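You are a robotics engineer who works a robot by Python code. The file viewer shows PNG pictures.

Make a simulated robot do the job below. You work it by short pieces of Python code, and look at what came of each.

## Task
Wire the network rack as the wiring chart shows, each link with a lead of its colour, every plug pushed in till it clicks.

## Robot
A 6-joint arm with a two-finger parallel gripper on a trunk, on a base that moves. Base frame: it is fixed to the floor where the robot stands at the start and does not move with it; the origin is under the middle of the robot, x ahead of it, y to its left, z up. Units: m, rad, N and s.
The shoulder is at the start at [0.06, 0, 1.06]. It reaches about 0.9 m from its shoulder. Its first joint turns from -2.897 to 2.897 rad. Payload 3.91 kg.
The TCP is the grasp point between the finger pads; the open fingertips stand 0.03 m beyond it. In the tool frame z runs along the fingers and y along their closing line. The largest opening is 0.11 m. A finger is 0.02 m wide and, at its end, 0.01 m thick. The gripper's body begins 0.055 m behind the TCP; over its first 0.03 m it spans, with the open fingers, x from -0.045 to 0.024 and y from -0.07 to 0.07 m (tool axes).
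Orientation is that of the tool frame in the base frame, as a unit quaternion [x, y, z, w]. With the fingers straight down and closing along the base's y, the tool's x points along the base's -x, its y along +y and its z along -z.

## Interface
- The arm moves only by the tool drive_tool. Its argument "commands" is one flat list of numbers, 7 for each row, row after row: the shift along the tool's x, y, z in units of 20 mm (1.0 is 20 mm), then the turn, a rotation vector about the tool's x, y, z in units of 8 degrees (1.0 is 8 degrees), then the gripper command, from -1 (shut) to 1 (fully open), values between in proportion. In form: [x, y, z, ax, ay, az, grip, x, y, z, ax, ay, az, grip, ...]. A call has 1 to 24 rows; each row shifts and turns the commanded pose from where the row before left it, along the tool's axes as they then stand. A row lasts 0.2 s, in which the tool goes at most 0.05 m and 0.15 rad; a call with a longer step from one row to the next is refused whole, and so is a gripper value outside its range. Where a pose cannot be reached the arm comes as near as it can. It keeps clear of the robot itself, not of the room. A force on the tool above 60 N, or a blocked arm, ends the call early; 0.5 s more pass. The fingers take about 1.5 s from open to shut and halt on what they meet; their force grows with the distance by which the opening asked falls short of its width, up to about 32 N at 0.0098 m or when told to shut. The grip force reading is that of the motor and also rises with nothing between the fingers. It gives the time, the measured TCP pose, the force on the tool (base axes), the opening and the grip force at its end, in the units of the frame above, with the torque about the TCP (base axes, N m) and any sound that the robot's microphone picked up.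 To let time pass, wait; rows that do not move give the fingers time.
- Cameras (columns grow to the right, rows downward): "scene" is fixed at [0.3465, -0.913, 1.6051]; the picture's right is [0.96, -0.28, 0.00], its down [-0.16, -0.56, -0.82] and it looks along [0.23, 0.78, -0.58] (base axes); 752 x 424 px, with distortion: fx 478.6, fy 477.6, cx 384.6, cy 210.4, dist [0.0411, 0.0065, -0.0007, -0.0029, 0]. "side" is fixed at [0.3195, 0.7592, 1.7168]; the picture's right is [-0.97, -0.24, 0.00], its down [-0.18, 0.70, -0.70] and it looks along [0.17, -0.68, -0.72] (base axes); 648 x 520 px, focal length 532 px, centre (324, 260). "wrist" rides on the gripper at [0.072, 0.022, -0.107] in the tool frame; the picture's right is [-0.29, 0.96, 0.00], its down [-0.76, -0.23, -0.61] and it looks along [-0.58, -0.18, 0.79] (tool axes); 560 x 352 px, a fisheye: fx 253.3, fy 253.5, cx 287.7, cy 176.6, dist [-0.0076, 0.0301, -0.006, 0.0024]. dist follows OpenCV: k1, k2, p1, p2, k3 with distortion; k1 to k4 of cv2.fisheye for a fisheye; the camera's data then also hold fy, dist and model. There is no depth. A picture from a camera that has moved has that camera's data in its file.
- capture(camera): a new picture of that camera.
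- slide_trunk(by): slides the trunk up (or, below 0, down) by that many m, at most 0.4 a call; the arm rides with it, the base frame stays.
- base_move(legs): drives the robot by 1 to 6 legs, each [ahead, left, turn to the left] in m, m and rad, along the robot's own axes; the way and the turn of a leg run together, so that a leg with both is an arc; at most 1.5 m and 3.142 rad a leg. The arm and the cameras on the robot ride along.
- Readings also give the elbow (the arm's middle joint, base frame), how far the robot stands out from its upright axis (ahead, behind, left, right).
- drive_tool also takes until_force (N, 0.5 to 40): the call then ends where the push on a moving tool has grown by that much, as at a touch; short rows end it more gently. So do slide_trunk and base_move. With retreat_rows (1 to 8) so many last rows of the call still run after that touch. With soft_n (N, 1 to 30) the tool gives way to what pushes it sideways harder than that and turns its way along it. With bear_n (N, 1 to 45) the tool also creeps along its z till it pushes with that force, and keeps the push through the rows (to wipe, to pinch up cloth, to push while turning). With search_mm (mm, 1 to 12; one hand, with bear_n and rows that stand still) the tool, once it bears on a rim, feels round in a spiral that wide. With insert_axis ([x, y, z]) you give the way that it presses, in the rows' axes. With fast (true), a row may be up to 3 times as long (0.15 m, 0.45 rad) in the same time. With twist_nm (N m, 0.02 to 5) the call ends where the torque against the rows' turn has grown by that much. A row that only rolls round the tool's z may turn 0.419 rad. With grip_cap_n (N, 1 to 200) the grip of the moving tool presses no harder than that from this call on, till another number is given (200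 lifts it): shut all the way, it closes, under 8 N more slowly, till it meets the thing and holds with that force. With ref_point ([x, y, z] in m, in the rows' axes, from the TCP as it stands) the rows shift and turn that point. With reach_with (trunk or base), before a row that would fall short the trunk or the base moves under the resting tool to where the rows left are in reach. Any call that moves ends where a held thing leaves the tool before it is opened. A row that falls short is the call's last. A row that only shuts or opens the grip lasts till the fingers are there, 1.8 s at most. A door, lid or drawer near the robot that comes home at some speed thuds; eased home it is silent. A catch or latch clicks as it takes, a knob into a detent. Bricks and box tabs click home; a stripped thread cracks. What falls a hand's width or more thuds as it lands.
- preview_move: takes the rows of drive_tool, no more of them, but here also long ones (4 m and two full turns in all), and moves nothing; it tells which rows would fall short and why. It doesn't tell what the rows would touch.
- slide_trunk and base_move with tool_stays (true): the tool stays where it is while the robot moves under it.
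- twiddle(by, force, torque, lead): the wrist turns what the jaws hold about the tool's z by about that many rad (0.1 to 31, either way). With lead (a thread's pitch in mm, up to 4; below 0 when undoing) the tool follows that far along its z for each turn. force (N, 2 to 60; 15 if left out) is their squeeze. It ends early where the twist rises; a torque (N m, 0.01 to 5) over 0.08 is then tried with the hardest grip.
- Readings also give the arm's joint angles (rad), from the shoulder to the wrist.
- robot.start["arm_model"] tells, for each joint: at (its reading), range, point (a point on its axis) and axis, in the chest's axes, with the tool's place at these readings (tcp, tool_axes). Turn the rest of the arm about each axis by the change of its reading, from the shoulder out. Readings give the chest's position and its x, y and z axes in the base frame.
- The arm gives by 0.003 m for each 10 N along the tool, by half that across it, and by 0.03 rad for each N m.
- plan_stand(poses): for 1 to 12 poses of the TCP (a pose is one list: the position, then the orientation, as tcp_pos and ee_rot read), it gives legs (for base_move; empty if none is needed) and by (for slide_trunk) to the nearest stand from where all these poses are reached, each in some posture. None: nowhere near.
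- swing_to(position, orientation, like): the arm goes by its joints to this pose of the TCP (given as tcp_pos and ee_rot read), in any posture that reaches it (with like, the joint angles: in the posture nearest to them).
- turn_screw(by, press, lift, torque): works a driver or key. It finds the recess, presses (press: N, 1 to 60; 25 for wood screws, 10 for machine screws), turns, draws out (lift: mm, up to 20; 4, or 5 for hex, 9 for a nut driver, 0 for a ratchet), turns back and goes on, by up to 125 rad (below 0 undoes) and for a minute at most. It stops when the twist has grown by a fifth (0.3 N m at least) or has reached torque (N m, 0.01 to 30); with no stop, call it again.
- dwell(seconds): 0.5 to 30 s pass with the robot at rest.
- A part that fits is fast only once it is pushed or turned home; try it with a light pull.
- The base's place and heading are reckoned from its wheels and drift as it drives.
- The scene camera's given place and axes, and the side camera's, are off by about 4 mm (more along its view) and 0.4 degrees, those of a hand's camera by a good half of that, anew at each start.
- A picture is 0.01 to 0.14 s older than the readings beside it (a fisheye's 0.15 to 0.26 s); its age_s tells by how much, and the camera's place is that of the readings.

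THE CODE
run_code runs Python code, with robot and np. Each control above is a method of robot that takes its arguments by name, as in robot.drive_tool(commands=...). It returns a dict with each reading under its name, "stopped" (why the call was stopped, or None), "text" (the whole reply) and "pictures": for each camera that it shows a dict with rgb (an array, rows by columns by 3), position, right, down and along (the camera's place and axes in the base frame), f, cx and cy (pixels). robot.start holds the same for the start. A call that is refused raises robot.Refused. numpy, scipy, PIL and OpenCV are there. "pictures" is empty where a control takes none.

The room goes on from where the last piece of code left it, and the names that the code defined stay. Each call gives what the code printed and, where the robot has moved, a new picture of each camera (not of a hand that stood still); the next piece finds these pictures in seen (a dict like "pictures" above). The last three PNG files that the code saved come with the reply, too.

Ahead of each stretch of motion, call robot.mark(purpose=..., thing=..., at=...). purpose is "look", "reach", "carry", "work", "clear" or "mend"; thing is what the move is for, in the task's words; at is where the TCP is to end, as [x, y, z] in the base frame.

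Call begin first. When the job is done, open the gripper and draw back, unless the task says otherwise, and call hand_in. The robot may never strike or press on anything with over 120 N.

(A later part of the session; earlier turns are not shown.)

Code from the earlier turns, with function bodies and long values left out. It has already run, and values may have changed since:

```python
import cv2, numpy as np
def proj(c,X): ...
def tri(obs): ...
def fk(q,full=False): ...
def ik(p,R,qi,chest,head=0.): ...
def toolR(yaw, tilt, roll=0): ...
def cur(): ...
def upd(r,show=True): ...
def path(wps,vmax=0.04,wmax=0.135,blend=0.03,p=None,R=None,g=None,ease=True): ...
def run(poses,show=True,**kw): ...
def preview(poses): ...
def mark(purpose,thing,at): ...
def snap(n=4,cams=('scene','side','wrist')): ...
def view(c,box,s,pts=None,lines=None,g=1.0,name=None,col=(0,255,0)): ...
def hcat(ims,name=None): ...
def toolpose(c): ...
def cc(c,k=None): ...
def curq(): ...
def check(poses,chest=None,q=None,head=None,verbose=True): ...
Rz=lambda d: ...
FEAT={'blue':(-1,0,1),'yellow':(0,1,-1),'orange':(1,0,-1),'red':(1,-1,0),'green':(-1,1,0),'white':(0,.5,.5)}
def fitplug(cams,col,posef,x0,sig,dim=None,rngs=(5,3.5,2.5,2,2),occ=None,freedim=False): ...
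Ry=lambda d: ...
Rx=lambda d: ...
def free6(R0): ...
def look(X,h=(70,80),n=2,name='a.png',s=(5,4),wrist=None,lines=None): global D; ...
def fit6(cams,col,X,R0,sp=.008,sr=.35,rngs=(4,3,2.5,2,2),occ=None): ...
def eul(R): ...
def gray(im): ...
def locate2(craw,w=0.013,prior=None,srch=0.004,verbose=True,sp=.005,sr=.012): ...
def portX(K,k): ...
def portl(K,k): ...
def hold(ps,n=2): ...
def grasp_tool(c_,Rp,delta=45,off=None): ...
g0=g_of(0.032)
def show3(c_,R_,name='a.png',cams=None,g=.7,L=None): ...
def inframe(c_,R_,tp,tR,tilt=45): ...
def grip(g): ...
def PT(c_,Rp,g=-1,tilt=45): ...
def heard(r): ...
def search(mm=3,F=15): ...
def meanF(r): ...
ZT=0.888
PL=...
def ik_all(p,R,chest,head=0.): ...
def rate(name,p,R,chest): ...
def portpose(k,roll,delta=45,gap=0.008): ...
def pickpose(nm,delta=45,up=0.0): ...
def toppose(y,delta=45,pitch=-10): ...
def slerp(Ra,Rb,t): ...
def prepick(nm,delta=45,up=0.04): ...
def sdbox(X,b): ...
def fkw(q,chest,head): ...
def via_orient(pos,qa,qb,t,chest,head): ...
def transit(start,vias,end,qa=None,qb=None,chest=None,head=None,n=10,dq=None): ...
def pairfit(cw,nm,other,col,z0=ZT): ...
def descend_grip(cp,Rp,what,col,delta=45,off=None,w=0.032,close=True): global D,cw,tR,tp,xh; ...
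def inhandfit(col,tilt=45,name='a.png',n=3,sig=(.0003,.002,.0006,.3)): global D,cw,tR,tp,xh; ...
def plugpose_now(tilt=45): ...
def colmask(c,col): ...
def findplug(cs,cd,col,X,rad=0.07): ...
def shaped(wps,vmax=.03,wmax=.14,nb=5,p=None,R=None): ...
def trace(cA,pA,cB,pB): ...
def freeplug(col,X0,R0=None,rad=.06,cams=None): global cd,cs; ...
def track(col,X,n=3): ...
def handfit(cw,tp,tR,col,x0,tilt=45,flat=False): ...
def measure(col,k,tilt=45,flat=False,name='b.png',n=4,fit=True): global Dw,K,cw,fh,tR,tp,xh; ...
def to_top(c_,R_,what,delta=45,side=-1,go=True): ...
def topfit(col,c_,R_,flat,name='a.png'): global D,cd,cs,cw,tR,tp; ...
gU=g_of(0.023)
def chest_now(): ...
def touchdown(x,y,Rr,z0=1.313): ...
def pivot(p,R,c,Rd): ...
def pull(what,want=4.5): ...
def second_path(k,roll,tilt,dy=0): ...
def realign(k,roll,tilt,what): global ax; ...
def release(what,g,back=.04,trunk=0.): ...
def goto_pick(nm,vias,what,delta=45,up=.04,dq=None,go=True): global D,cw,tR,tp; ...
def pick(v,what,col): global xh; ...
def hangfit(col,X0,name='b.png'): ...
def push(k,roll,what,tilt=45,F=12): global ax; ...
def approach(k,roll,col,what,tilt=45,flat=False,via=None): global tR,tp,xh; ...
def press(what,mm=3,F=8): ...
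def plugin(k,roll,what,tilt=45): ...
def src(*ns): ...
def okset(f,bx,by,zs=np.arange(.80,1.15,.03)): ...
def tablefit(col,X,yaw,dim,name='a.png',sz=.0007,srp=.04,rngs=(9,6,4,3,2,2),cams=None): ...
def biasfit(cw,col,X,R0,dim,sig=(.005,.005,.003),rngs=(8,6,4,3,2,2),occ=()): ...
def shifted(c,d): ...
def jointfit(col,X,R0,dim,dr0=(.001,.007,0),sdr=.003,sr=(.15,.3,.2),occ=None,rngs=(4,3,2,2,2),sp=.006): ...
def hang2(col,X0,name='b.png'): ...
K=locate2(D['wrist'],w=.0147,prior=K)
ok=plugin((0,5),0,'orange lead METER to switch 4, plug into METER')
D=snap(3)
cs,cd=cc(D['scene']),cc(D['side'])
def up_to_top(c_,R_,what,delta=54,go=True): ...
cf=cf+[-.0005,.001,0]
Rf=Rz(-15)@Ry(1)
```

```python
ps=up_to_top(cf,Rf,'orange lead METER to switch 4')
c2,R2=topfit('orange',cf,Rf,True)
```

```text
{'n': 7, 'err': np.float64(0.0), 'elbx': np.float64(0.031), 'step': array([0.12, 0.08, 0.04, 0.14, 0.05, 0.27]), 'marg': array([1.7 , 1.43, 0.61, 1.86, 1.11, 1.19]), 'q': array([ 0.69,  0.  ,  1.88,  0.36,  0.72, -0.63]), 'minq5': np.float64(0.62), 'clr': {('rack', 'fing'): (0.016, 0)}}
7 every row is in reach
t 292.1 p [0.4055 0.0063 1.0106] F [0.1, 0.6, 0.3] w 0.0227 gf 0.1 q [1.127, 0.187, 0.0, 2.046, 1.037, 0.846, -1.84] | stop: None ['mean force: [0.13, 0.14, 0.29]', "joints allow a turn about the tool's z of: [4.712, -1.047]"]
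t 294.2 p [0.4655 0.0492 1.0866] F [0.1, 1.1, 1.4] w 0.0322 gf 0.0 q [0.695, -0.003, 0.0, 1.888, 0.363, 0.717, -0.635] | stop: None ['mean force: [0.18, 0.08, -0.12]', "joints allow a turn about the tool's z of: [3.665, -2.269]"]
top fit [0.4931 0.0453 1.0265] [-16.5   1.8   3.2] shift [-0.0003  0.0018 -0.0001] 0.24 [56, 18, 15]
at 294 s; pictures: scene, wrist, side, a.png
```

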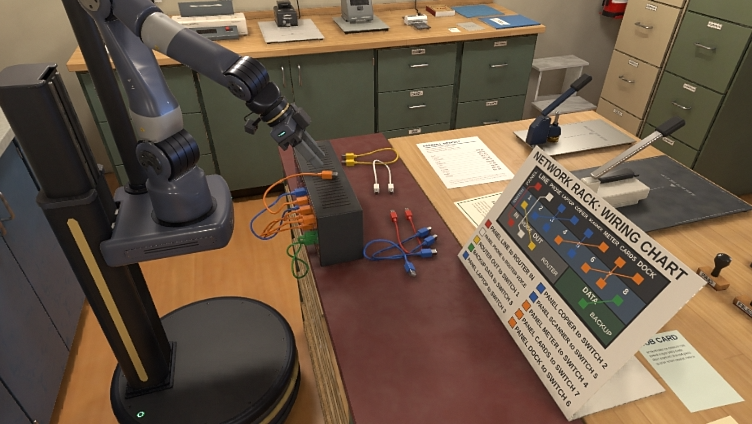

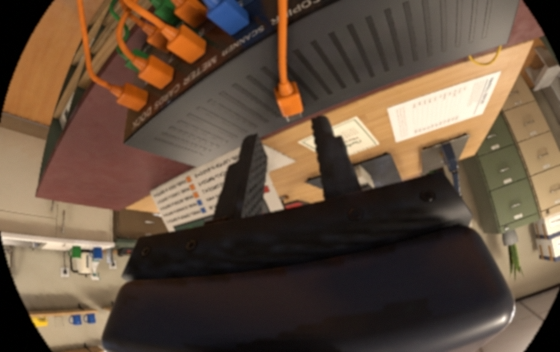

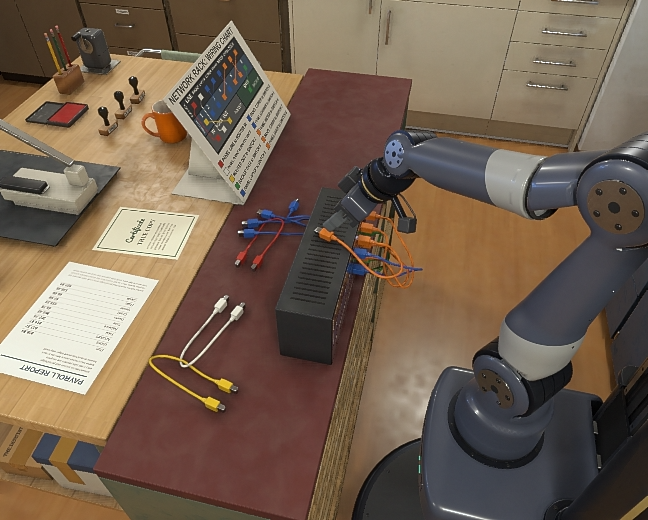

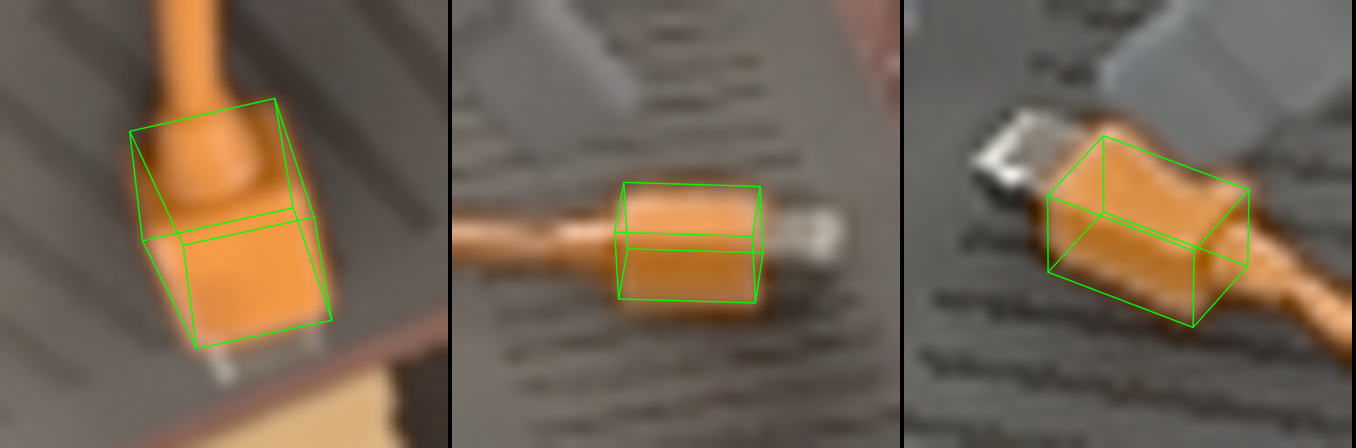

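```python
TL=36;what='orange lead METER to switch 4, plug into switch 4'
Rp=Rz(-16.5)@Ry(.5);r=descend_grip(c2,Rp,what,'orange',delta=54)
if 0.0142<r['gripper_width']<0.0153:
    c0,R0=plugpose_now(TL);X=portX(K,(1,3))
    w=[PT(c0+[-.008,.002,.02],Rz(-14),tilt=TL),PT((.43,.066,1.05),Rz(-7),tilt=TL),PT((.398,X[1]+.003,1.02),Rz(0),tilt=TL),PT((.400,X[1]+.001,X[2]+.018),K[0],tilt=TL)]
    ps=path(w,vmax=.026,wmax=.12,blend=.014);o=check(ps);preview(ps)
    mark('carry',what,w[-1][0]);r=run(hold(ps,3))
    look(np.array([.42,.06,.97]),h=(60,55),s=(5,4));K=locate2(D['wrist'],w=.0147,prior=K)
```

```text
{('rack', 'fing'): (0.005, 3)} 0.0
t 295.4 p [0.4763 0.0518 1.0535] F [0.4, -0.7, 0.3] w 0.0322 gf 0.1 q [0.658, 0.059, 0.0, 1.944, 0.377, 0.586, -0.623] | stop: None ["joints allow a turn about the tool's z of: [3.665, -2.269]"]
t 296.4 p [0.4764 0.052  1.0533] F [-0.3, -1.1, -0.6] w 0.0147 gf 31.7 q [0.656, 0.059, 0.0, 1.944, 0.375, 0.585, -0.621] | stop: None ['mean force: [-0.12, -0.04, 0.22]', "joints allow a turn about the tool's z of: [3.665, -2.269]"]
{'n': 9, 'err': np.float64(0.0), 'elbx': np.float64(0.011), 'step': array([0.06, 0.06, 0.05, 0.07, 0.07, 0.15]), 'marg': array([1.9 , 1.33, 0.42, 2.01, 1.16, 1.41]), 'q': array([ 0.96,  0.01,  2.24,  0.85,  0.71, -1.59]), 'minq5': np.float64(0.53), 'clr': {('rack', 'fing'): (0.017, 0)}}
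9 every row is in reach
t 298.9 p [0.3826 0.0814 0.991 ] F [0.7, 0.3, 0.0] w 0.0147 gf 31.9 q [0.97, 0.007, 0.0, 2.232, 0.848, 0.71, -1.585] | stop: None ['mean force: [0.13, 0.01, -0.18]', "joints allow a turn about the tool's z of: [4.538, -1.396]"]
boxes (236, 140, 356, 250) (286, 199, 436, 336) second starts at 604
patches 17 shift [ 0.0001  0.0023 -0.0011] rot [ 0.0029  0.0008 -0.0005] med px 0.04
at 299 s; pictures: scene, wrist, side, a.png
```

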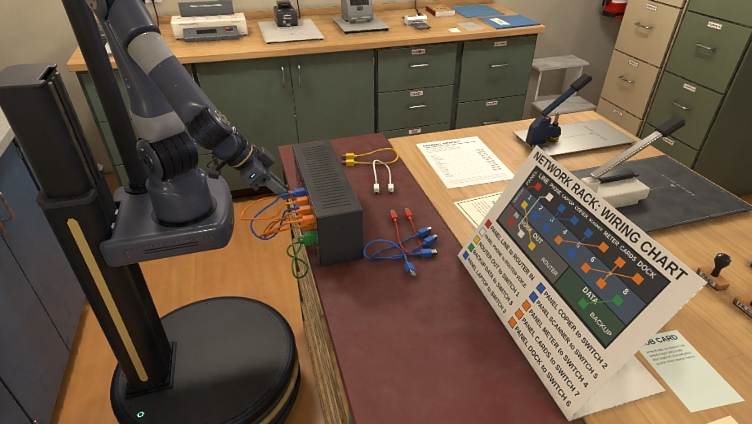

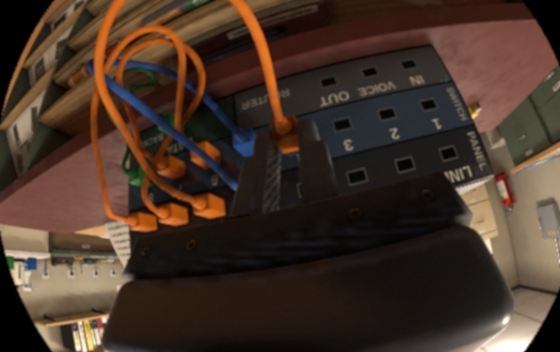

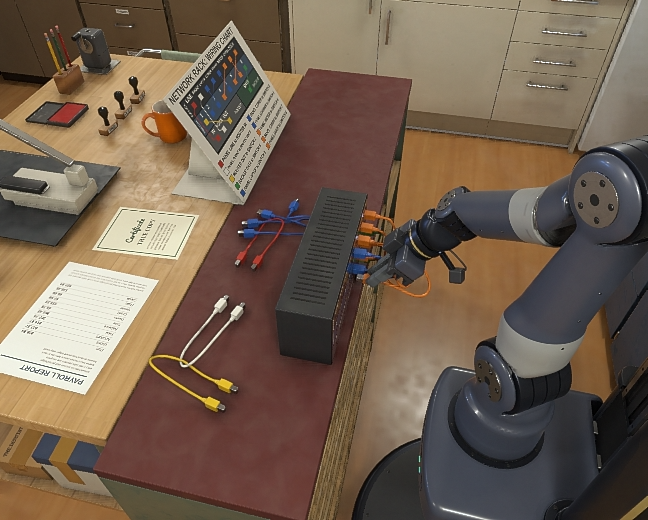

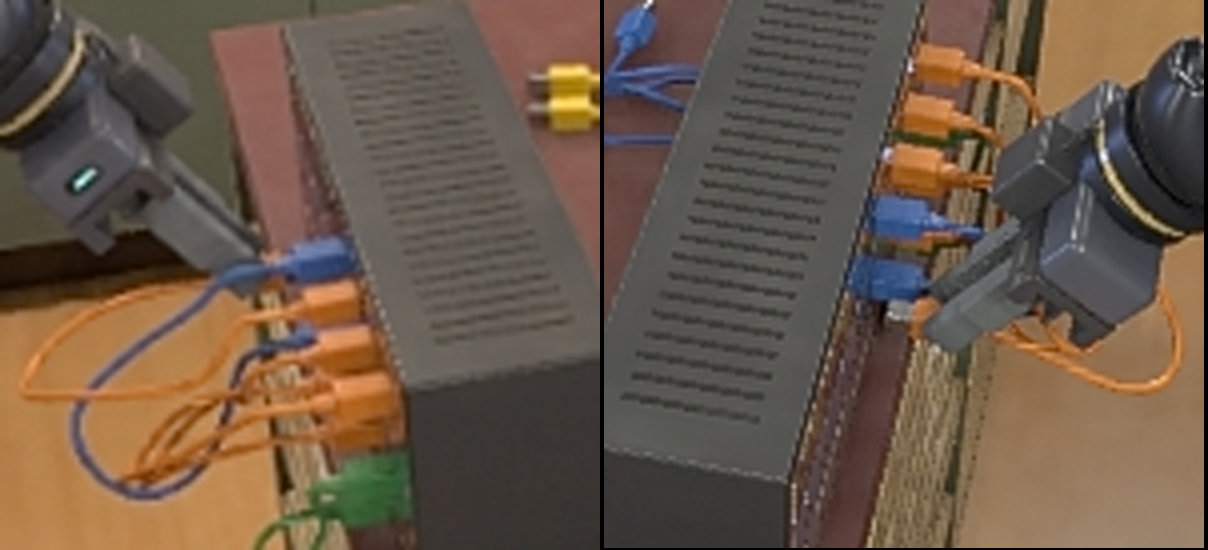

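```python
e=approach((1,3),0,'orange',what,TL,True,via=np.array([-.004,0,.004]))
if abs(e[1])<.003 and abs(e[2])<.003 and e[0]<-.003: ok=plugin((1,3),0,what,TL);print(ok)
```

```text
xh [-0.     -0.0027  0.0002  0.    ] edge bias px 0.17 24
t 300.2 p [0.3915 0.0834 0.9706] F [-0.6, -0.4, 0.4] w 0.0147 gf 32.2 q [0.937, 0.079, 0.0, 2.246, 0.932, 0.642, -1.67] | stop: None ['mean force: [-0.26, 0.16, -0.44]', "joints allow a turn about the tool's z of: [4.538, -1.222]"]
F [-0.26  0.16 -0.44]
patches 16 shift [-0.0011  0.0018 -0.002 ] rot [0.0006 0.003  0.0052] med px 0.05
xh [-0.     -0.0027  0.      0.    ] edge bias px 0.24 23
tip-port [-0.0073  0.0009 -0.0004] [ 0.2 -0.1  0.2]
t 302.5 p [0.4072 0.0829 0.9725] F [3.4, -0.4, 1.4] w 0.0147 gf 31.9 q [0.876, 0.099, 0.0, 2.217, 0.915, 0.607, -1.602] | stop: stopped in row 9: the force on the tool changed by as much as was asked; the commanded pose now lies on the row's line, as far along as the tool got ["joints allow a turn about the tool's z of: [4.538, -1.396]", 'heard: snap', "stopped in row 9: the force on the tool changed by as much as was asked; the commanded pose now lies on the row's line, as far along as the tool got"]
short of home 0.0049 [0.04, -0.06, -0.01]
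pull 0.0012 F [8.   0.48 0.32] moved [-0.0005  0.0001 -0.0005] [] None
True
at 303 s; pictures: scene, wrist, side, b.png
```

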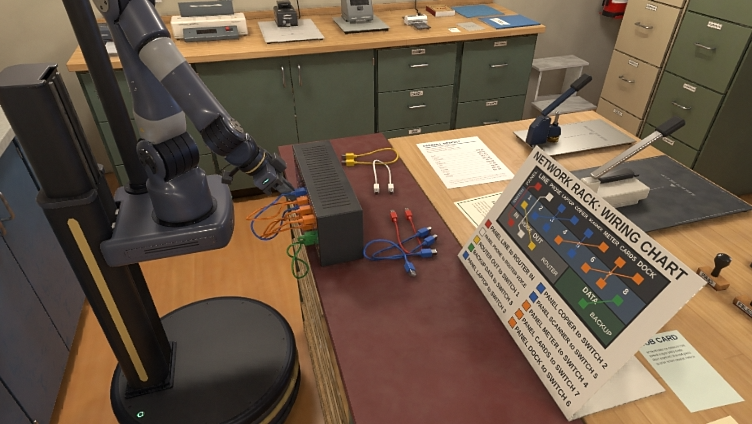

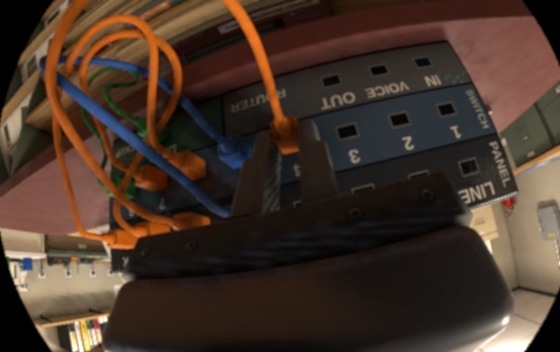

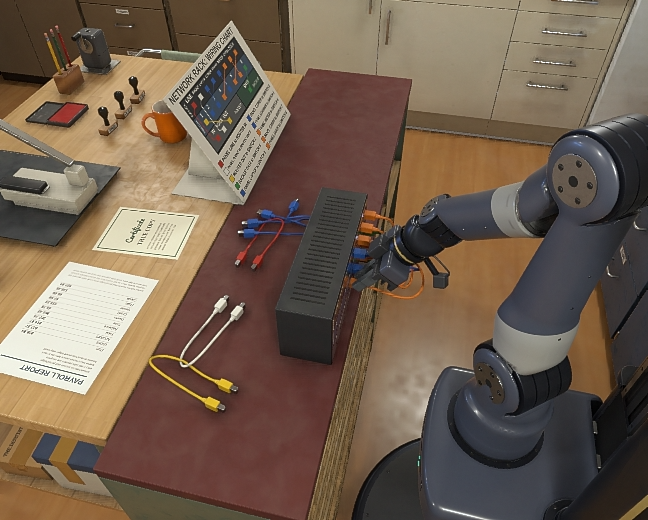

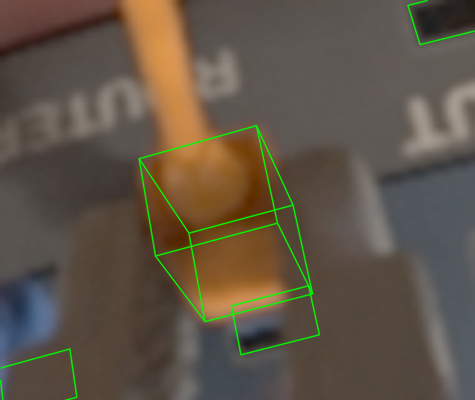

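```python
def rate(name,p,R,chest):
    q,e=ik_all(p,R,np.array(chest));el=fk(q,True)[2][2]
    bad=('R' if e>1e-3 or q[2]<.15 else '')+('E' if el[0]<-.025 and abs(el[1])<.12 else '')+('S' if q[4]<.35 else '')+('P' if q[4]>1.97 else '')+('J' if abs(q[5])>2.9 or abs(q[3])>2.8 else '')+('F' if q[2]>2.55 else '')
    return '%s%s(%.2f,%.2f,e%.2f)'%(name,' !'+bad if bad else '',q[2],q[4],el[0])
def okset(f,bx,by,zs):
    s=''
    for z in zs:
        t=rate('',*f,[bx,by,z]);s+=(t.split('!')[1][0] if '!' in t else '.')
    return s
T={'wh1':pickpose('wh1'),'hov-':grasp_tool(np.array([.58,.19,1.333]),Rx(-90),45),'PH-':portpose((0,1),-90,45),'top.16':toppose(.16,35,0),'VOICE':portpose((2,1),0,35),'VOICEhi':grasp_tool(np.array([.39,.13,1.02]),np.eye(3),35),'red1':pickpose('red1'),'red2':pickpose('red2'),'LINE-':portpose((0,0),-90,45),'top.19':toppose(.19,35,0),'IN':portpose((2,0),0,35),'INhi':grasp_tool(np.array([.39,.22,1.02]),np.eye(3),35)}
zs=np.arange(.84,1.15,.06);stands=[(.05,0.0),(.05,-.04),(.02,0.0),(.02,-.04),(.078,.258),(.05,.36)]
print(zs,stands)
for k,f in T.items(): print('%8s'%k,*[okset(f,*s,zs) for s in stands],sep='   ')
```

```text
[0.84 0.9  0.96 1.02 1.08 1.14] [(0.05, 0.0), (0.05, -0.04), (0.02, 0.0), (0.02, -0.04), (0.078, 0.258), (0.05, 0.36)]
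     wh1   RPP...   RRPP..   RRPP..   RRRRRR   ......   ......
    hov-   ......   R.....   R.....   R.....   ......   ......
     PH-   ......   ......   ......   ......   E.FF..   E.FF.P
  top.16   ......   ......   ......   ......   EEE...   ......
   VOICE   ....JJ   ....JJ   ....JJ   ....JJ   .E.JJ.   ....JJ
 VOICEhi   ......   ......   .EE...   ......   .....F   ......
    red1   ......   ......   ......   ......   P.....   RRRRRR
    red2   ......   ......   ......   ......   RR....   RRRRRR
   LINE-   ......   ......   ......   ......   E.FF..   E.FF.P
  top.19   ......   ......   ......   ......   EEES.J   ......
      IN   ....JJ   ....JJ   ....JJ   .....J   .EFRRF   ....JJ
    INhi   ......   ......   ......   ......   ....RR   ......
at 303 s; pictures: none, as the robot has not moved
```

```python
cs,cd=cc(D['scene']),cc(D['side']);D=snap(4,('scene','side'));cs,cd=cc(D['scene']),cc(D['side'])
for nm in('wh1','wh2'):
    f6=free6(Rz(PL[nm][1]));x,o=fitplug([cs,cd],'white',f6,[*PL[nm][0],ZT,0,0,0],[.004,.004,.002,.05,.05,.1],rngs=(2.5,2,2));c_,R_=f6(x);print(nm,c_,eul(R_),o['med'],o['n'])
u=proj(cd,[.69,.29,.885])[0];v=proj(cs,[.69,.29,.885])[0]
hcat([view(cd,(u[0]-45,u[1]-45,u[0]+45,u[1]+45),6,g=.9),view(cs,(v[0]-35,v[1]-25,v[0]+35,v[1]+45),8,g=.9)],'a.png')
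p,R=cur();e=p-R[:,2]*.024;pp,Rg=prepick('wh1',45,.05)
st=[(e,R,gU),((e[0]+.004,e[1],1.03),R,gU)]
wps=st+transit((np.array([.41,e[1]+.004,1.075]),toolR(0,33),g0),[(.50,.13,1.10),(.60,.19,1.07),(.645,.195,1.0)],(pp,Rg,g0),qa=ik(np.array([.41,e[1]+.004,1.075]),toolR(0,33),curq(),*chest_now())[0])
ps=path(wps,g=gU,blend=.02,vmax=.04,wmax=.145);o=check(ps);preview(ps)
for by in(.258,.2,.13,.06,0):print(by,rate('',pp,Rg,[.078-.028*(1-by/.258),by,1.023]),ik_all(pp,Rg,np.array([.078-.028*(1-by/.258),by,1.023]))[0].round(2))
```

```text
wh1 [0.6443 0.1614 0.8903] [-103.6    0.4   -0.3] 0.060915468556521524 [8, 15]
wh2 [0.6825 0.1509 0.8898] [-103.4    0.3   -0.4] 0.05920724024722752 [8, 15]
{'n': 20, 'err': np.float64(0.0), 'elbx': np.float64(0.013), 'step': array([0.12, 0.09, 0.11, 0.15, 0.11, 0.28]), 'marg': array([1.95, 1.17, 0.44, 2.  , 0.5 , 0.86]), 'q': array([-0.13,  0.89,  1.12, -0.72,  1.51,  2.15]), 'minq5': np.float64(0.57), 'clr': {('rack', 'fing'): (0.017, 0)}}
20 every row is in reach
0.258 (1.12,1.51,e0.32) [-0.13  0.89  1.12 -0.72  1.51  2.14]
0.2 (1.04,1.60,e0.33) [-0.23  0.93  1.04 -0.68  1.6   2.19]
0.13 (0.90,1.71,e0.33) [-0.34  1.    0.9  -0.63  1.71  2.23]
0.06 (0.70,1.85,e0.34) [-0.44  1.11  0.7  -0.6   1.85  2.25]
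0  !P(0.43,2.00,e0.35) [-0.52  1.24  0.43 -0.59  2.    2.24]
at 303 s; pictures: scene, wrist, side, a.png
```

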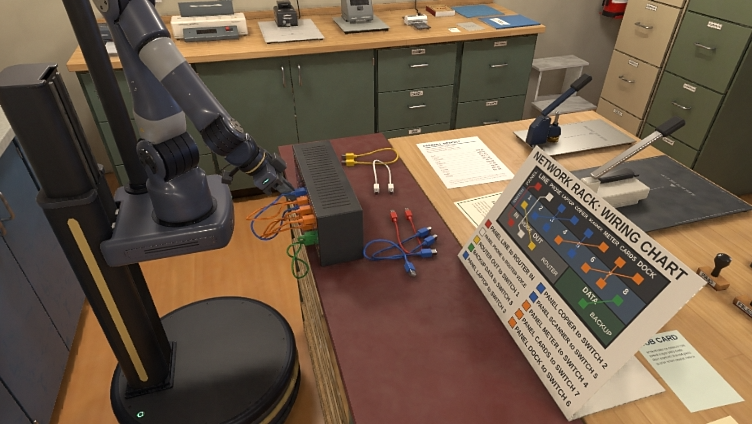

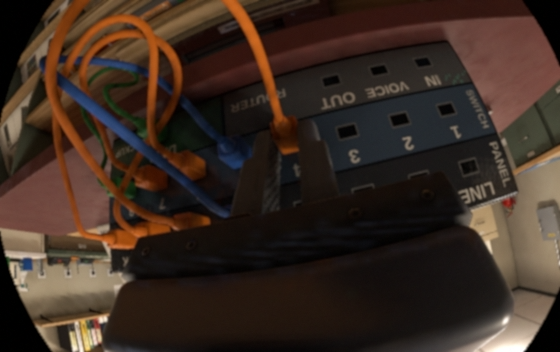

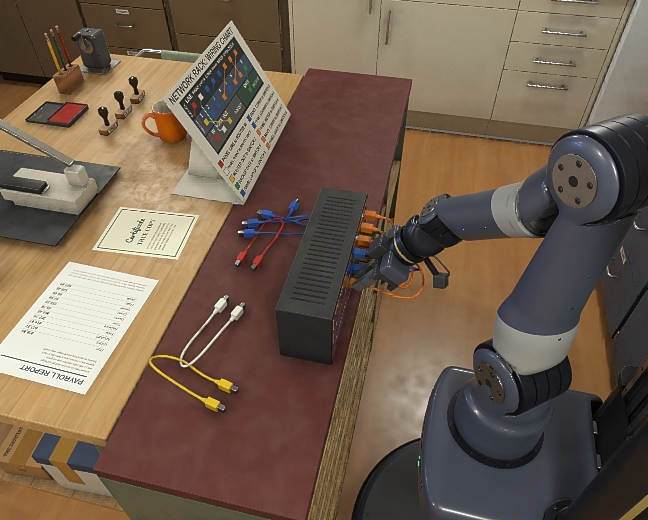

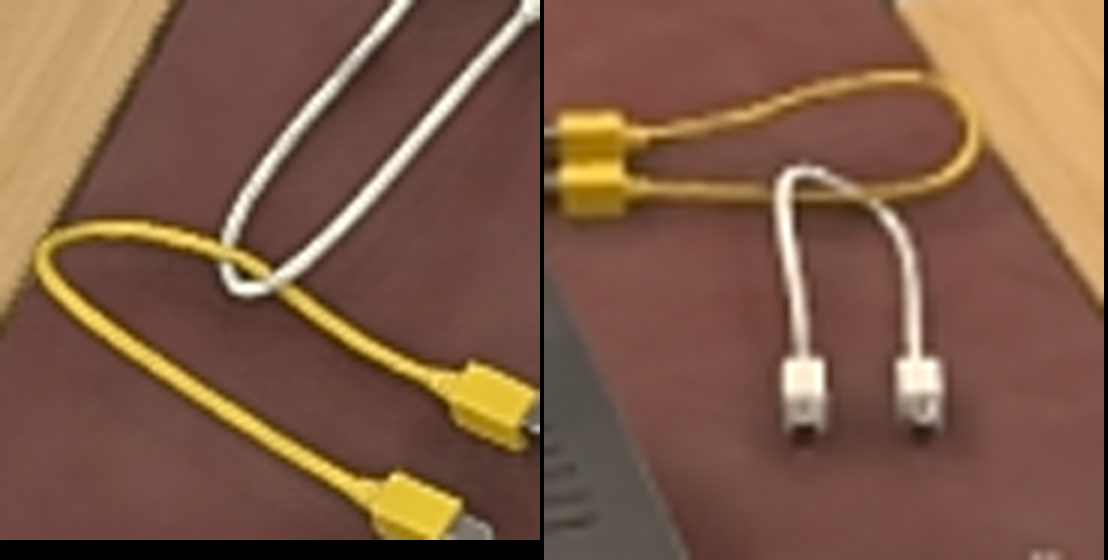

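```python
PL['wh1']=((.6435,.1645),-104);what='white lead PHONE to VOICE'
p,R=cur();e=p-R[:,2]*.024;pp,Rg=prepick('wh1',45,.04)
st=[(e,R,gU),((e[0]+.004,e[1],1.03),R,gU)];s0=(np.array([.41,e[1]+.004,1.075]),toolR(0,33),g0)
wps=st+transit(s0,[(.50,.13,1.10),(.60,.19,1.07),(.645,.195,1.0)],(pp,Rg,g0),qa=ik(s0[0],s0[1],curq(),*chest_now())[0])
ps=path(wps,g=gU,blend=.02,vmax=.04,wmax=.145);o=check(ps)
mark('clear','orange lead METER to switch 4',e);grip(gU)
mark('reach',what,pickpose('wh1')[0]);r=run(hold(ps,3))
D=snap(4);cs,cd,cw=cc(D['scene']),cc(D['side']),cc(D['wrist']);tp,tR=toolpose(D['wrist'])
v=pairfit(cw,'wh1',+1,'white')
```

```text
{'n': 20, 'err': np.float64(0.0), 'elbx': np.float64(0.013), 'step': array([0.12, 0.09, 0.11, 0.15, 0.11, 0.28]), 'marg': array([1.95, 1.16, 0.44, 2.  , 0.52, 0.84]), 'q': array([-0.13,  0.9 ,  1.14, -0.72,  1.49,  2.16]), 'minq5': np.float64(0.57), 'clr': {('rack', 'fing'): (0.017, 0)}}
t 304.8 p [0.407  0.0829 0.9707] F [-0.1, -0.1, 0.1] w 0.023 gf 0.0 q [0.88, 0.099, 0.0, 2.225, 0.948, 0.602, -1.641] | stop: None ['mean force: [0.28, -0.55, 0.54]', "joints allow a turn about the tool's z of: [4.538, -1.396]"]
t 310.2 p [0.6481 0.191  0.9492] F [-0.3, -0.1, 0.0] w 0.0317 gf 0.1 q [-0.127, 0.89, 0.0, 1.155, -0.717, 1.482, 2.157] | stop: None ['mean force: [0.02, 0.0, -0.05]', "joints allow a turn about the tool's z of: [0.698, -5.061]"]
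pair [   0.6459    0.1628    0.8881 -103.0744] shift [ 0.0024 -0.0017  0.0001  0.9256] [48, 38] 0.19
at 310 s; pictures: scene, wrist, side, a.png
```

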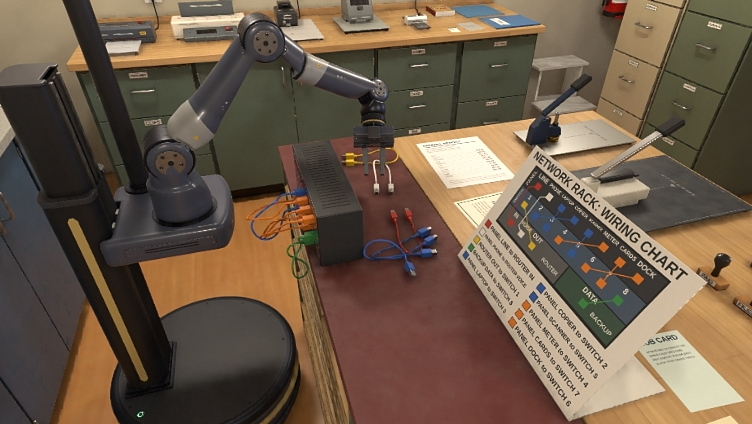

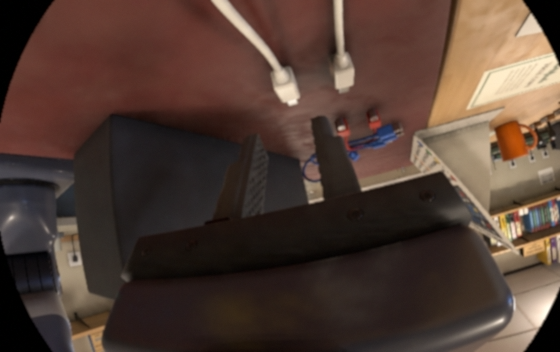

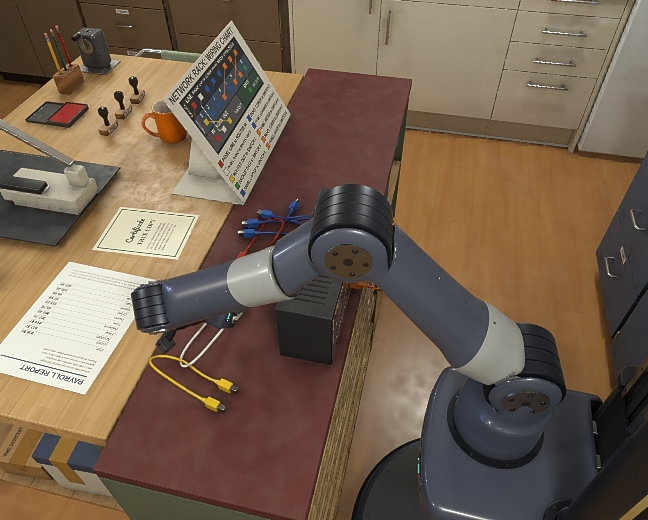

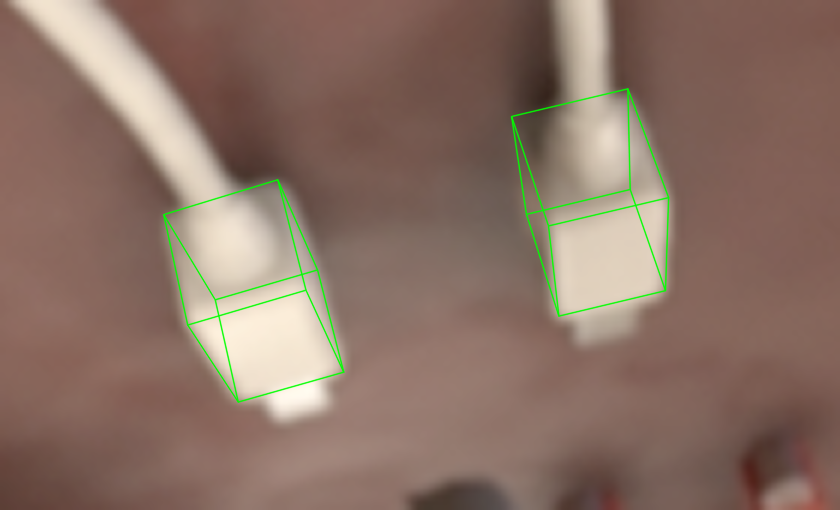

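```python
ok=pick(v,what,'white')
if ok:
    c0,R0=plugpose_now()
    w=[PT(c0+[0,.004,.03],Rz(-100)),PT((.67,.225,.985),Rz(-62)),PT((.71,.32,1.045),Rz(-15)),PT((.735,.40,1.09),Rz(20)),PT((.738,.42,1.115),Rz(24))]
    ps=path(w,vmax=.026,wmax=.135,blend=.02);o=check(ps);preview(ps)
    if o['err']<1e-3:
        mark('carry',what,w[-1][0]);r=run(hold(ps,2));look(np.array([.68,.31,.95]),h=(60,65),s=(5,4))
```

```text
{('table', 'body'): (0.027, 3), ('table', 'fing'): (0.0, 3)} 0.0
t 311.4 p [0.6511 0.1835 0.9107] F [0.6, 0.5, -0.4] w 0.0317 gf 0.1 q [-0.117, 0.951, 0.0, 1.178, -0.742, 1.401, 2.201] | stop: None ["joints allow a turn about the tool's z of: [0.698, -5.061]"]
t 312.2 p [0.6492 0.1844 0.9113] F [1.1, -0.8, 2.0] w 0.0128 gf 32.4 q [-0.119, 0.951, 0.0, 1.176, -0.742, 1.403, 2.201] | stop: None ['mean force: [0.38, 0.37, 0.4]', "joints allow a turn about the tool's z of: [0.698, -5.061]"]
xh [-0.     -0.0024 -0.0002  0.    ] edge bias px 0.62 17
{'n': 19, 'err': np.float64(0.0), 'elbx': np.float64(0.176), 'step': array([0.03, 0.06, 0.06, 0.23, 0.08, 0.31]), 'marg': array([2.6 , 1.14, 1.12, 1.95, 0.6 , 0.82]), 'q': array([-0.21,  0.44,  1.29,  0.24,  0.65, -0.34]), 'minq5': np.float64(0.39), 'clr': {('table', 'fing'): (0.015, 0)}}
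19 every row is in reach
t 316.5 p [0.7213 0.4131 1.1382] F [0.4, 0.8, -0.4] w 0.0128 gf 31.9 q [-0.201, 0.454, 0.0, 1.265, 0.246, 0.667, -0.346] | stop: None ['mean force: [0.1, 0.42, 0.02]', "joints allow a turn about the tool's z of: [3.316, -2.618]"]
boxes (313, 77, 433, 207) (107, 272, 257, 434) second starts at 604
at 317 s; pictures: scene, wrist, side, a.png
```

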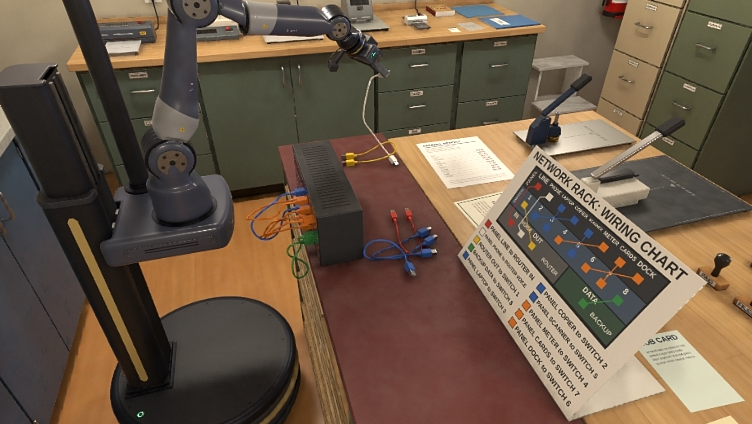

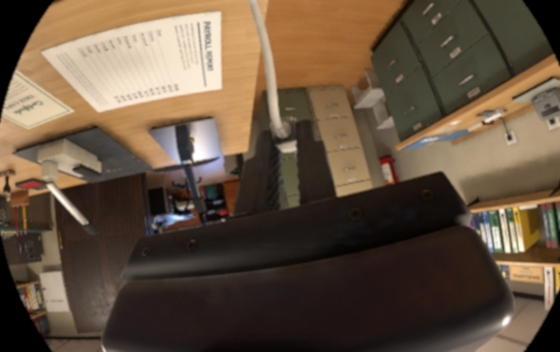

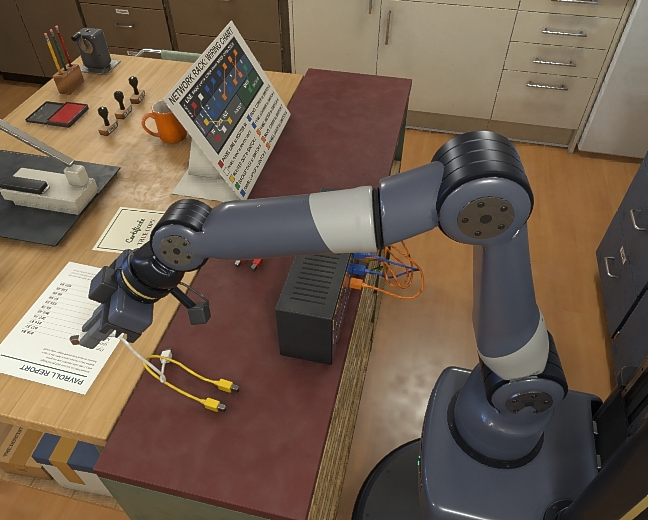

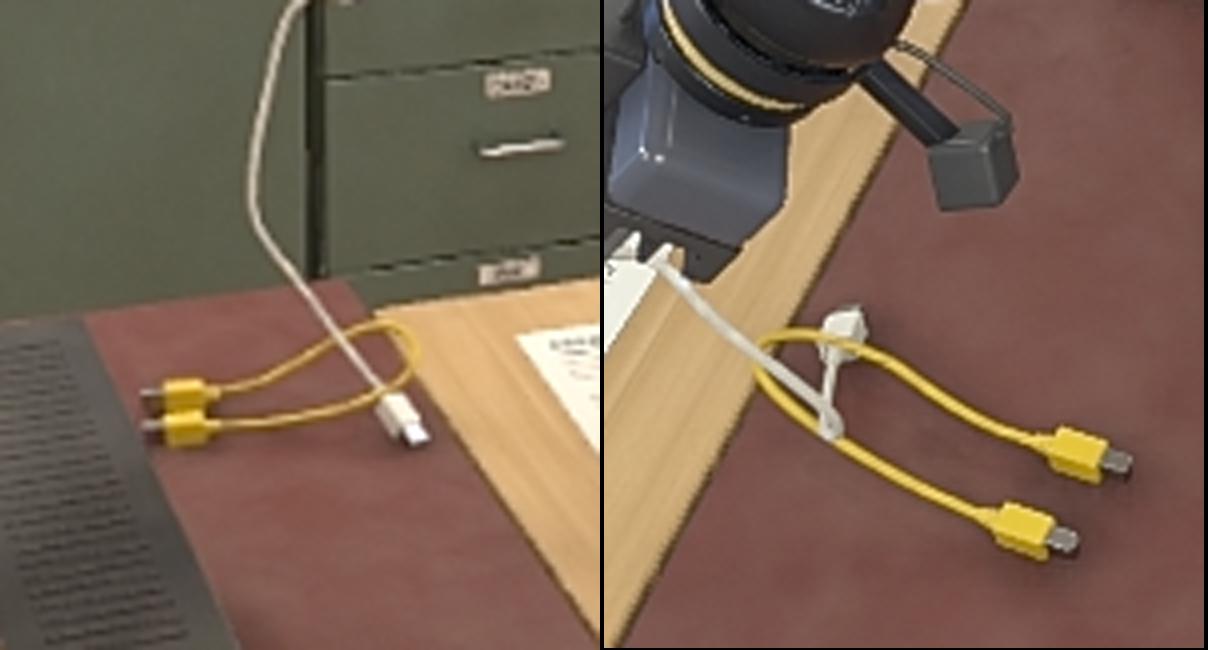

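```python
w=[PT((.76,.345,1.145),Rz(14)),PT((.768,.29,1.175),Rz(5)),PT((.765,.283,1.225),Rz(0))]
ps=path(w,vmax=.02,wmax=.1,blend=.02);o=check(ps)
mark('carry',what,w[-1][0]);r=run(hold(ps,3));look(np.array([.68,.31,.95]),h=(60,65),s=(5,4),n=1)
```

```text
{'n': 11, 'err': np.float64(0.0), 'elbx': np.float64(0.183), 'step': array([0.03, 0.01, 0.05, 0.04, 0.06, 0.05]), 'marg': array([2.67, 1.61, 0.94, 2.63, 1.06, 2.68]), 'q': array([-0.05,  0.43,  0.98, -0.05,  0.95,  0.07]), 'minq5': np.float64(0.57), 'clr': {}}
t 319.7 p [0.7421 0.2783 1.2484] F [-0.1, 1.1, -0.3] w 0.0128 gf 32.0 q [-0.038, 0.426, 0.0, 0.976, -0.035, 0.955, 0.049] | stop: None ['mean force: [-0.36, -0.02, -0.41]', "joints allow a turn about the tool's z of: [2.967, -2.967]"]
boxes (313, 77, 433, 207) (107, 272, 257, 434) second starts at 604
at 320 s; pictures: scene, wrist, side, a.png
```

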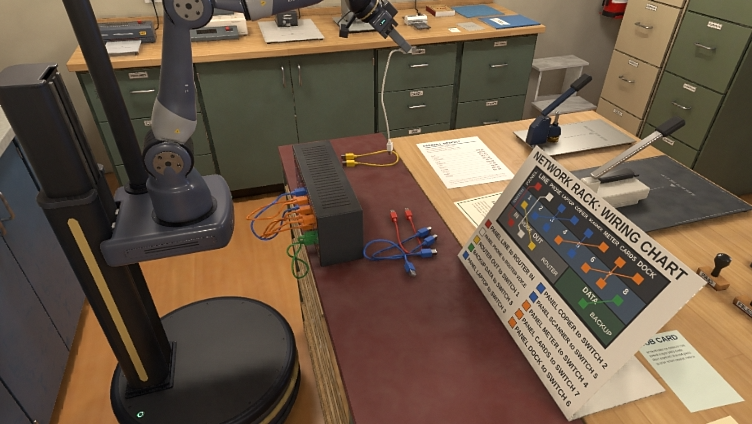

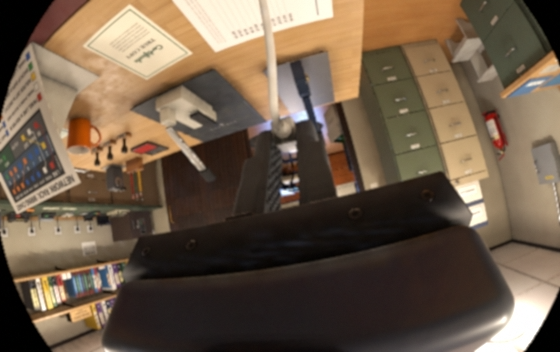

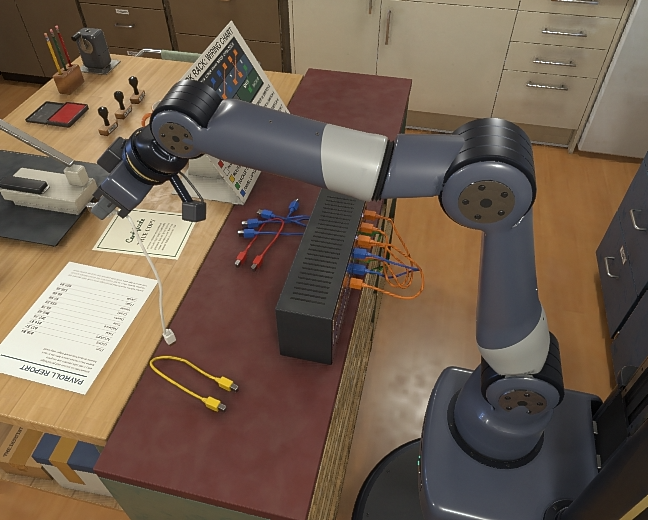

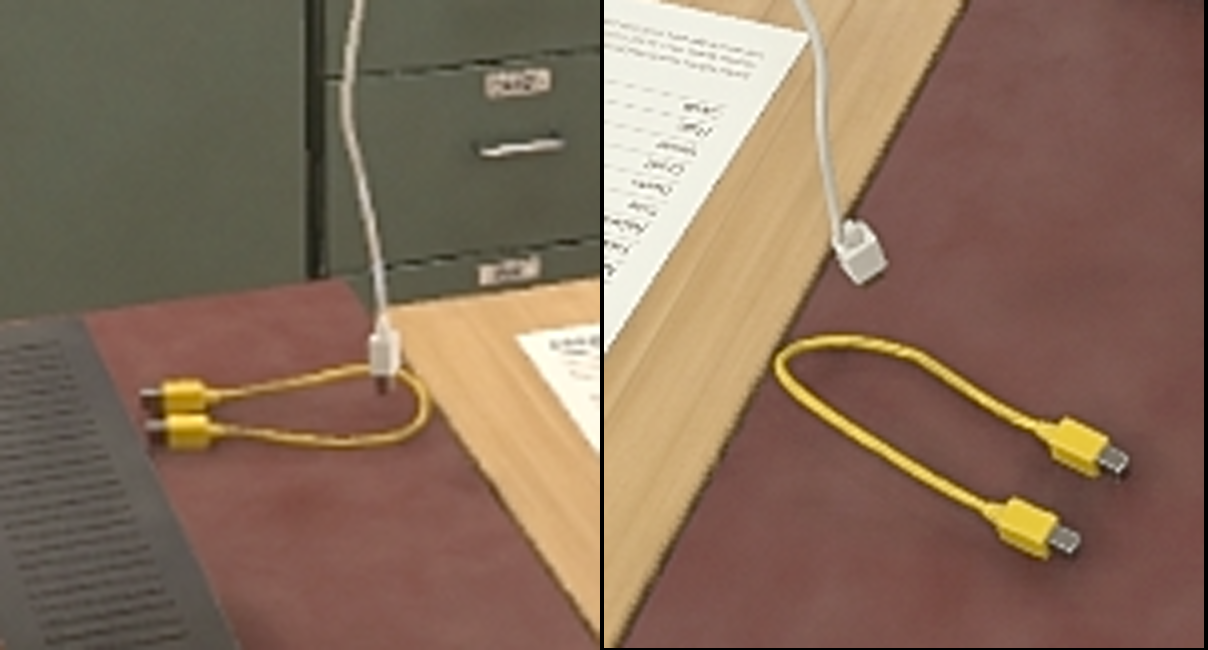

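```python
w=[PT((.72,.25,1.31),Rx(-30)),PT((.65,.20,1.345),Rx(-65)),PT((.582,.158,1.338),Rx(-90))]
ps=shaped(w,vmax=.03,wmax=.135);o=check(ps);preview(ps)
q=o['Q'][-1]
for by in(.258,.2,.13,.06,0):
    q,e=ik(w[-1][0],w[-1][1],q,np.array([.078-.028*(1-by/.258),by,1.023]),0.);print(by,q.round(2),round(e,4),fk(q,True)[2][2].round(3))
mark('carry',what,w[-1][0]);r=run(ps)
if not r['stopped']:
    r=upd(robot.base_move(legs=[[-0.028,-0.258,0]],tool_stays=True));print(r['robot x, y, heading'],r['chest position'])
    track('white',(.528,.138,1.065),1);Xh=hang2('white',(.528,.138,1.065))
```

```text
{'n': 16, 'err': np.float64(0.0), 'elbx': np.float64(0.012), 'step': array([0.03, 0.05, 0.11, 0.14, 0.04, 0.02]), 'marg': array([2.6 , 1.41, 0.9 , 1.26, 0.87, 2.94]), 'q': array([-0.24, -0.05,  1.68, -1.6 ,  1.03,  0.07]), 'minq5': np.float64(0.86), 'clr': {}}
16 every row is in reach
0.258 [-0.24 -0.05  1.67 -1.6   1.03  0.06] 0.0 [ 0.014 -0.012  0.362]
0.2 [-0.42  0.02  1.61 -1.59  1.21  0.06] 0.0 [ 0.04  -0.01   0.365]
0.13 [-0.59  0.13  1.5  -1.58  1.38  0.06] 0.0 [0.075 0.01  0.365]
0.06 [-0.73  0.27  1.35 -1.57  1.51  0.04] 0.0 [0.11  0.044 0.359]
0 [-0.82  0.4   1.19 -1.57  1.6   0.01] 0.0 [0.136 0.081 0.348]
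t 325.8 p [0.5613 0.1828 1.3364] F [0.0, -0.6, -0.4] w 0.0128 gf 31.9 q [-0.239, -0.044, 0.0, 1.674, -1.604, 1.033, 0.072] | stop: None ["joints allow a turn about the tool's z of: [2.793, -2.967]"]
t 331.6 p [0.5611 0.1871 1.3355] F [-0.4, 0.7, 0.2] w 0.0127 gf 32.4 q [-0.815, 0.396, 0.0, 1.189, -1.569, 1.609, 0.016] | stop: None []
[0.0515, 0.0002, 0.013] [0.0526, 0.0002, 1.0236]
332.1 None None
Traceback (most recent call last):
  File "code134", line 9, in <module>
    track('white',(.528,.138,1.065),1);Xh=hang2('white',(.528,.138,1.065))
                                          ~~~~~^^^^^^^^^^^^^^^^^^^^^^^^^^^
  File "code118", line 9, in hang2
    c_,R_,o=fit6([cs,cd],col,X,Rz(a)@Ry(85),rngs=(4,3,2,2));sc_=o['med']*30-sum(o['n'])*.2
            ~~~~^^^^^^^^^^^^^^^^^^^^^^^^^^^^^^^^^^^^^^^^^^^
  File "code27", line 3, in fit6
    f6=free6(R0);x,o=fitplug(cams,col,f6,[*X,0,0,0],[sp]*3+[sr]*3,rngs=rngs,occ=occ);c_,R_=f6(x)
                                         ^^^^^^^^^^
TypeError: Value after * must be an iterable, not NoneType
at 332 s; pictures: scene, wrist, side
```

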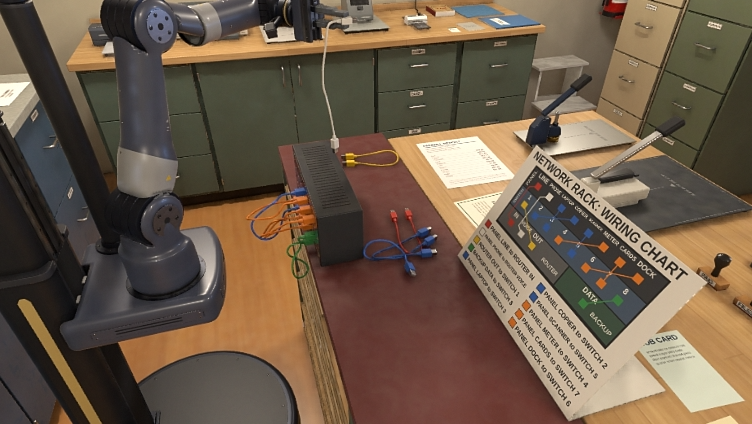

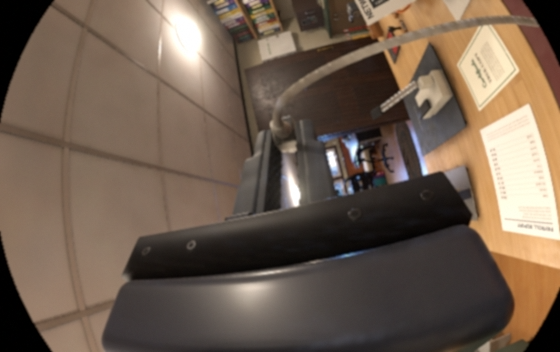

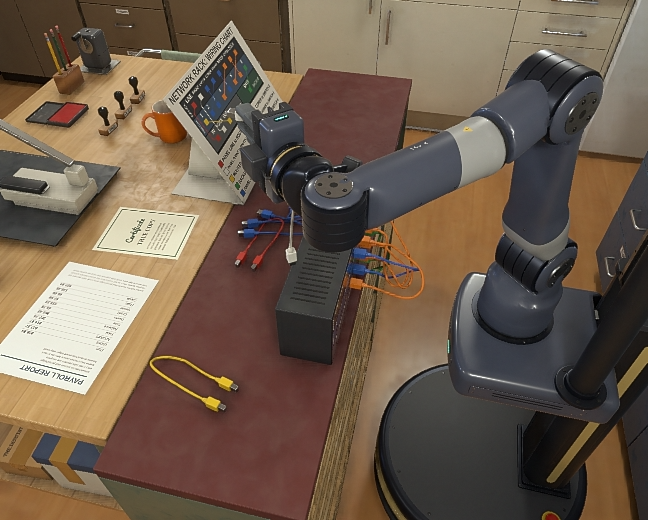

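```python
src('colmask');print(FEAT)
D=snap(2);cs,cd,cw=cc(D['scene']),cc(D['side']),cc(D['wrist'])
print(cs['rgb'][140:150,330:340].reshape(-1,3)[::7],cd['rgb'][250:262,286:298].reshape(-1,3)[::11])
Xh,e=tri([(cs,np.array([334.5,143.5])),(cd,np.array([291.,255.]))]);print(Xh,e)
c_,R_,o=fit6([cs,cd],'white',Xh,Rz(0)@Ry(85),rngs=(3,2,2));print(c_,R_[:,0],round(np.degrees(np.arctan2(-R_[0,1],R_[1,1])),1),o['med'],o['n'])
show3(c_,R_,'a.png',cams=(cs,cd),L=[np.array([c_,c_])],g=1.2)
```

```text
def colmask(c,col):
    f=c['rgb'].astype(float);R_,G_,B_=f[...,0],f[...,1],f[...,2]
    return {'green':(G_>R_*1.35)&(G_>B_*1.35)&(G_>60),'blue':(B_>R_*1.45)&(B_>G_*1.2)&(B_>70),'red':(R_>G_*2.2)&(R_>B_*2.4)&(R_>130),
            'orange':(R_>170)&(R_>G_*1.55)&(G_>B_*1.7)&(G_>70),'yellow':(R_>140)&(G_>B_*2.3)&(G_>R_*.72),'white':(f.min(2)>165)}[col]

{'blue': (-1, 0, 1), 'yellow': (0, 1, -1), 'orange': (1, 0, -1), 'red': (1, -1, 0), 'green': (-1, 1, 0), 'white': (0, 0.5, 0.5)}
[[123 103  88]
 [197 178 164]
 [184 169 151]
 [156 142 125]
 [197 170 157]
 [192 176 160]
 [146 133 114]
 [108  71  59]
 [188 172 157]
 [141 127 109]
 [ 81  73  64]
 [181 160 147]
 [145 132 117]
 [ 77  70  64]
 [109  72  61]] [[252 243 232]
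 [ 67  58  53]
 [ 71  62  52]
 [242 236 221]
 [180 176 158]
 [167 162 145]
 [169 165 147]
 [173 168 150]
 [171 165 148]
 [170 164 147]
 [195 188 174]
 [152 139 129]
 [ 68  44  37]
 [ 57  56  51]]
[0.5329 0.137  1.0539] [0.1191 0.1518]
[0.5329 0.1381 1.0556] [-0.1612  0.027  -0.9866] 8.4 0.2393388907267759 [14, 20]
at 332 s; pictures: a.png
```

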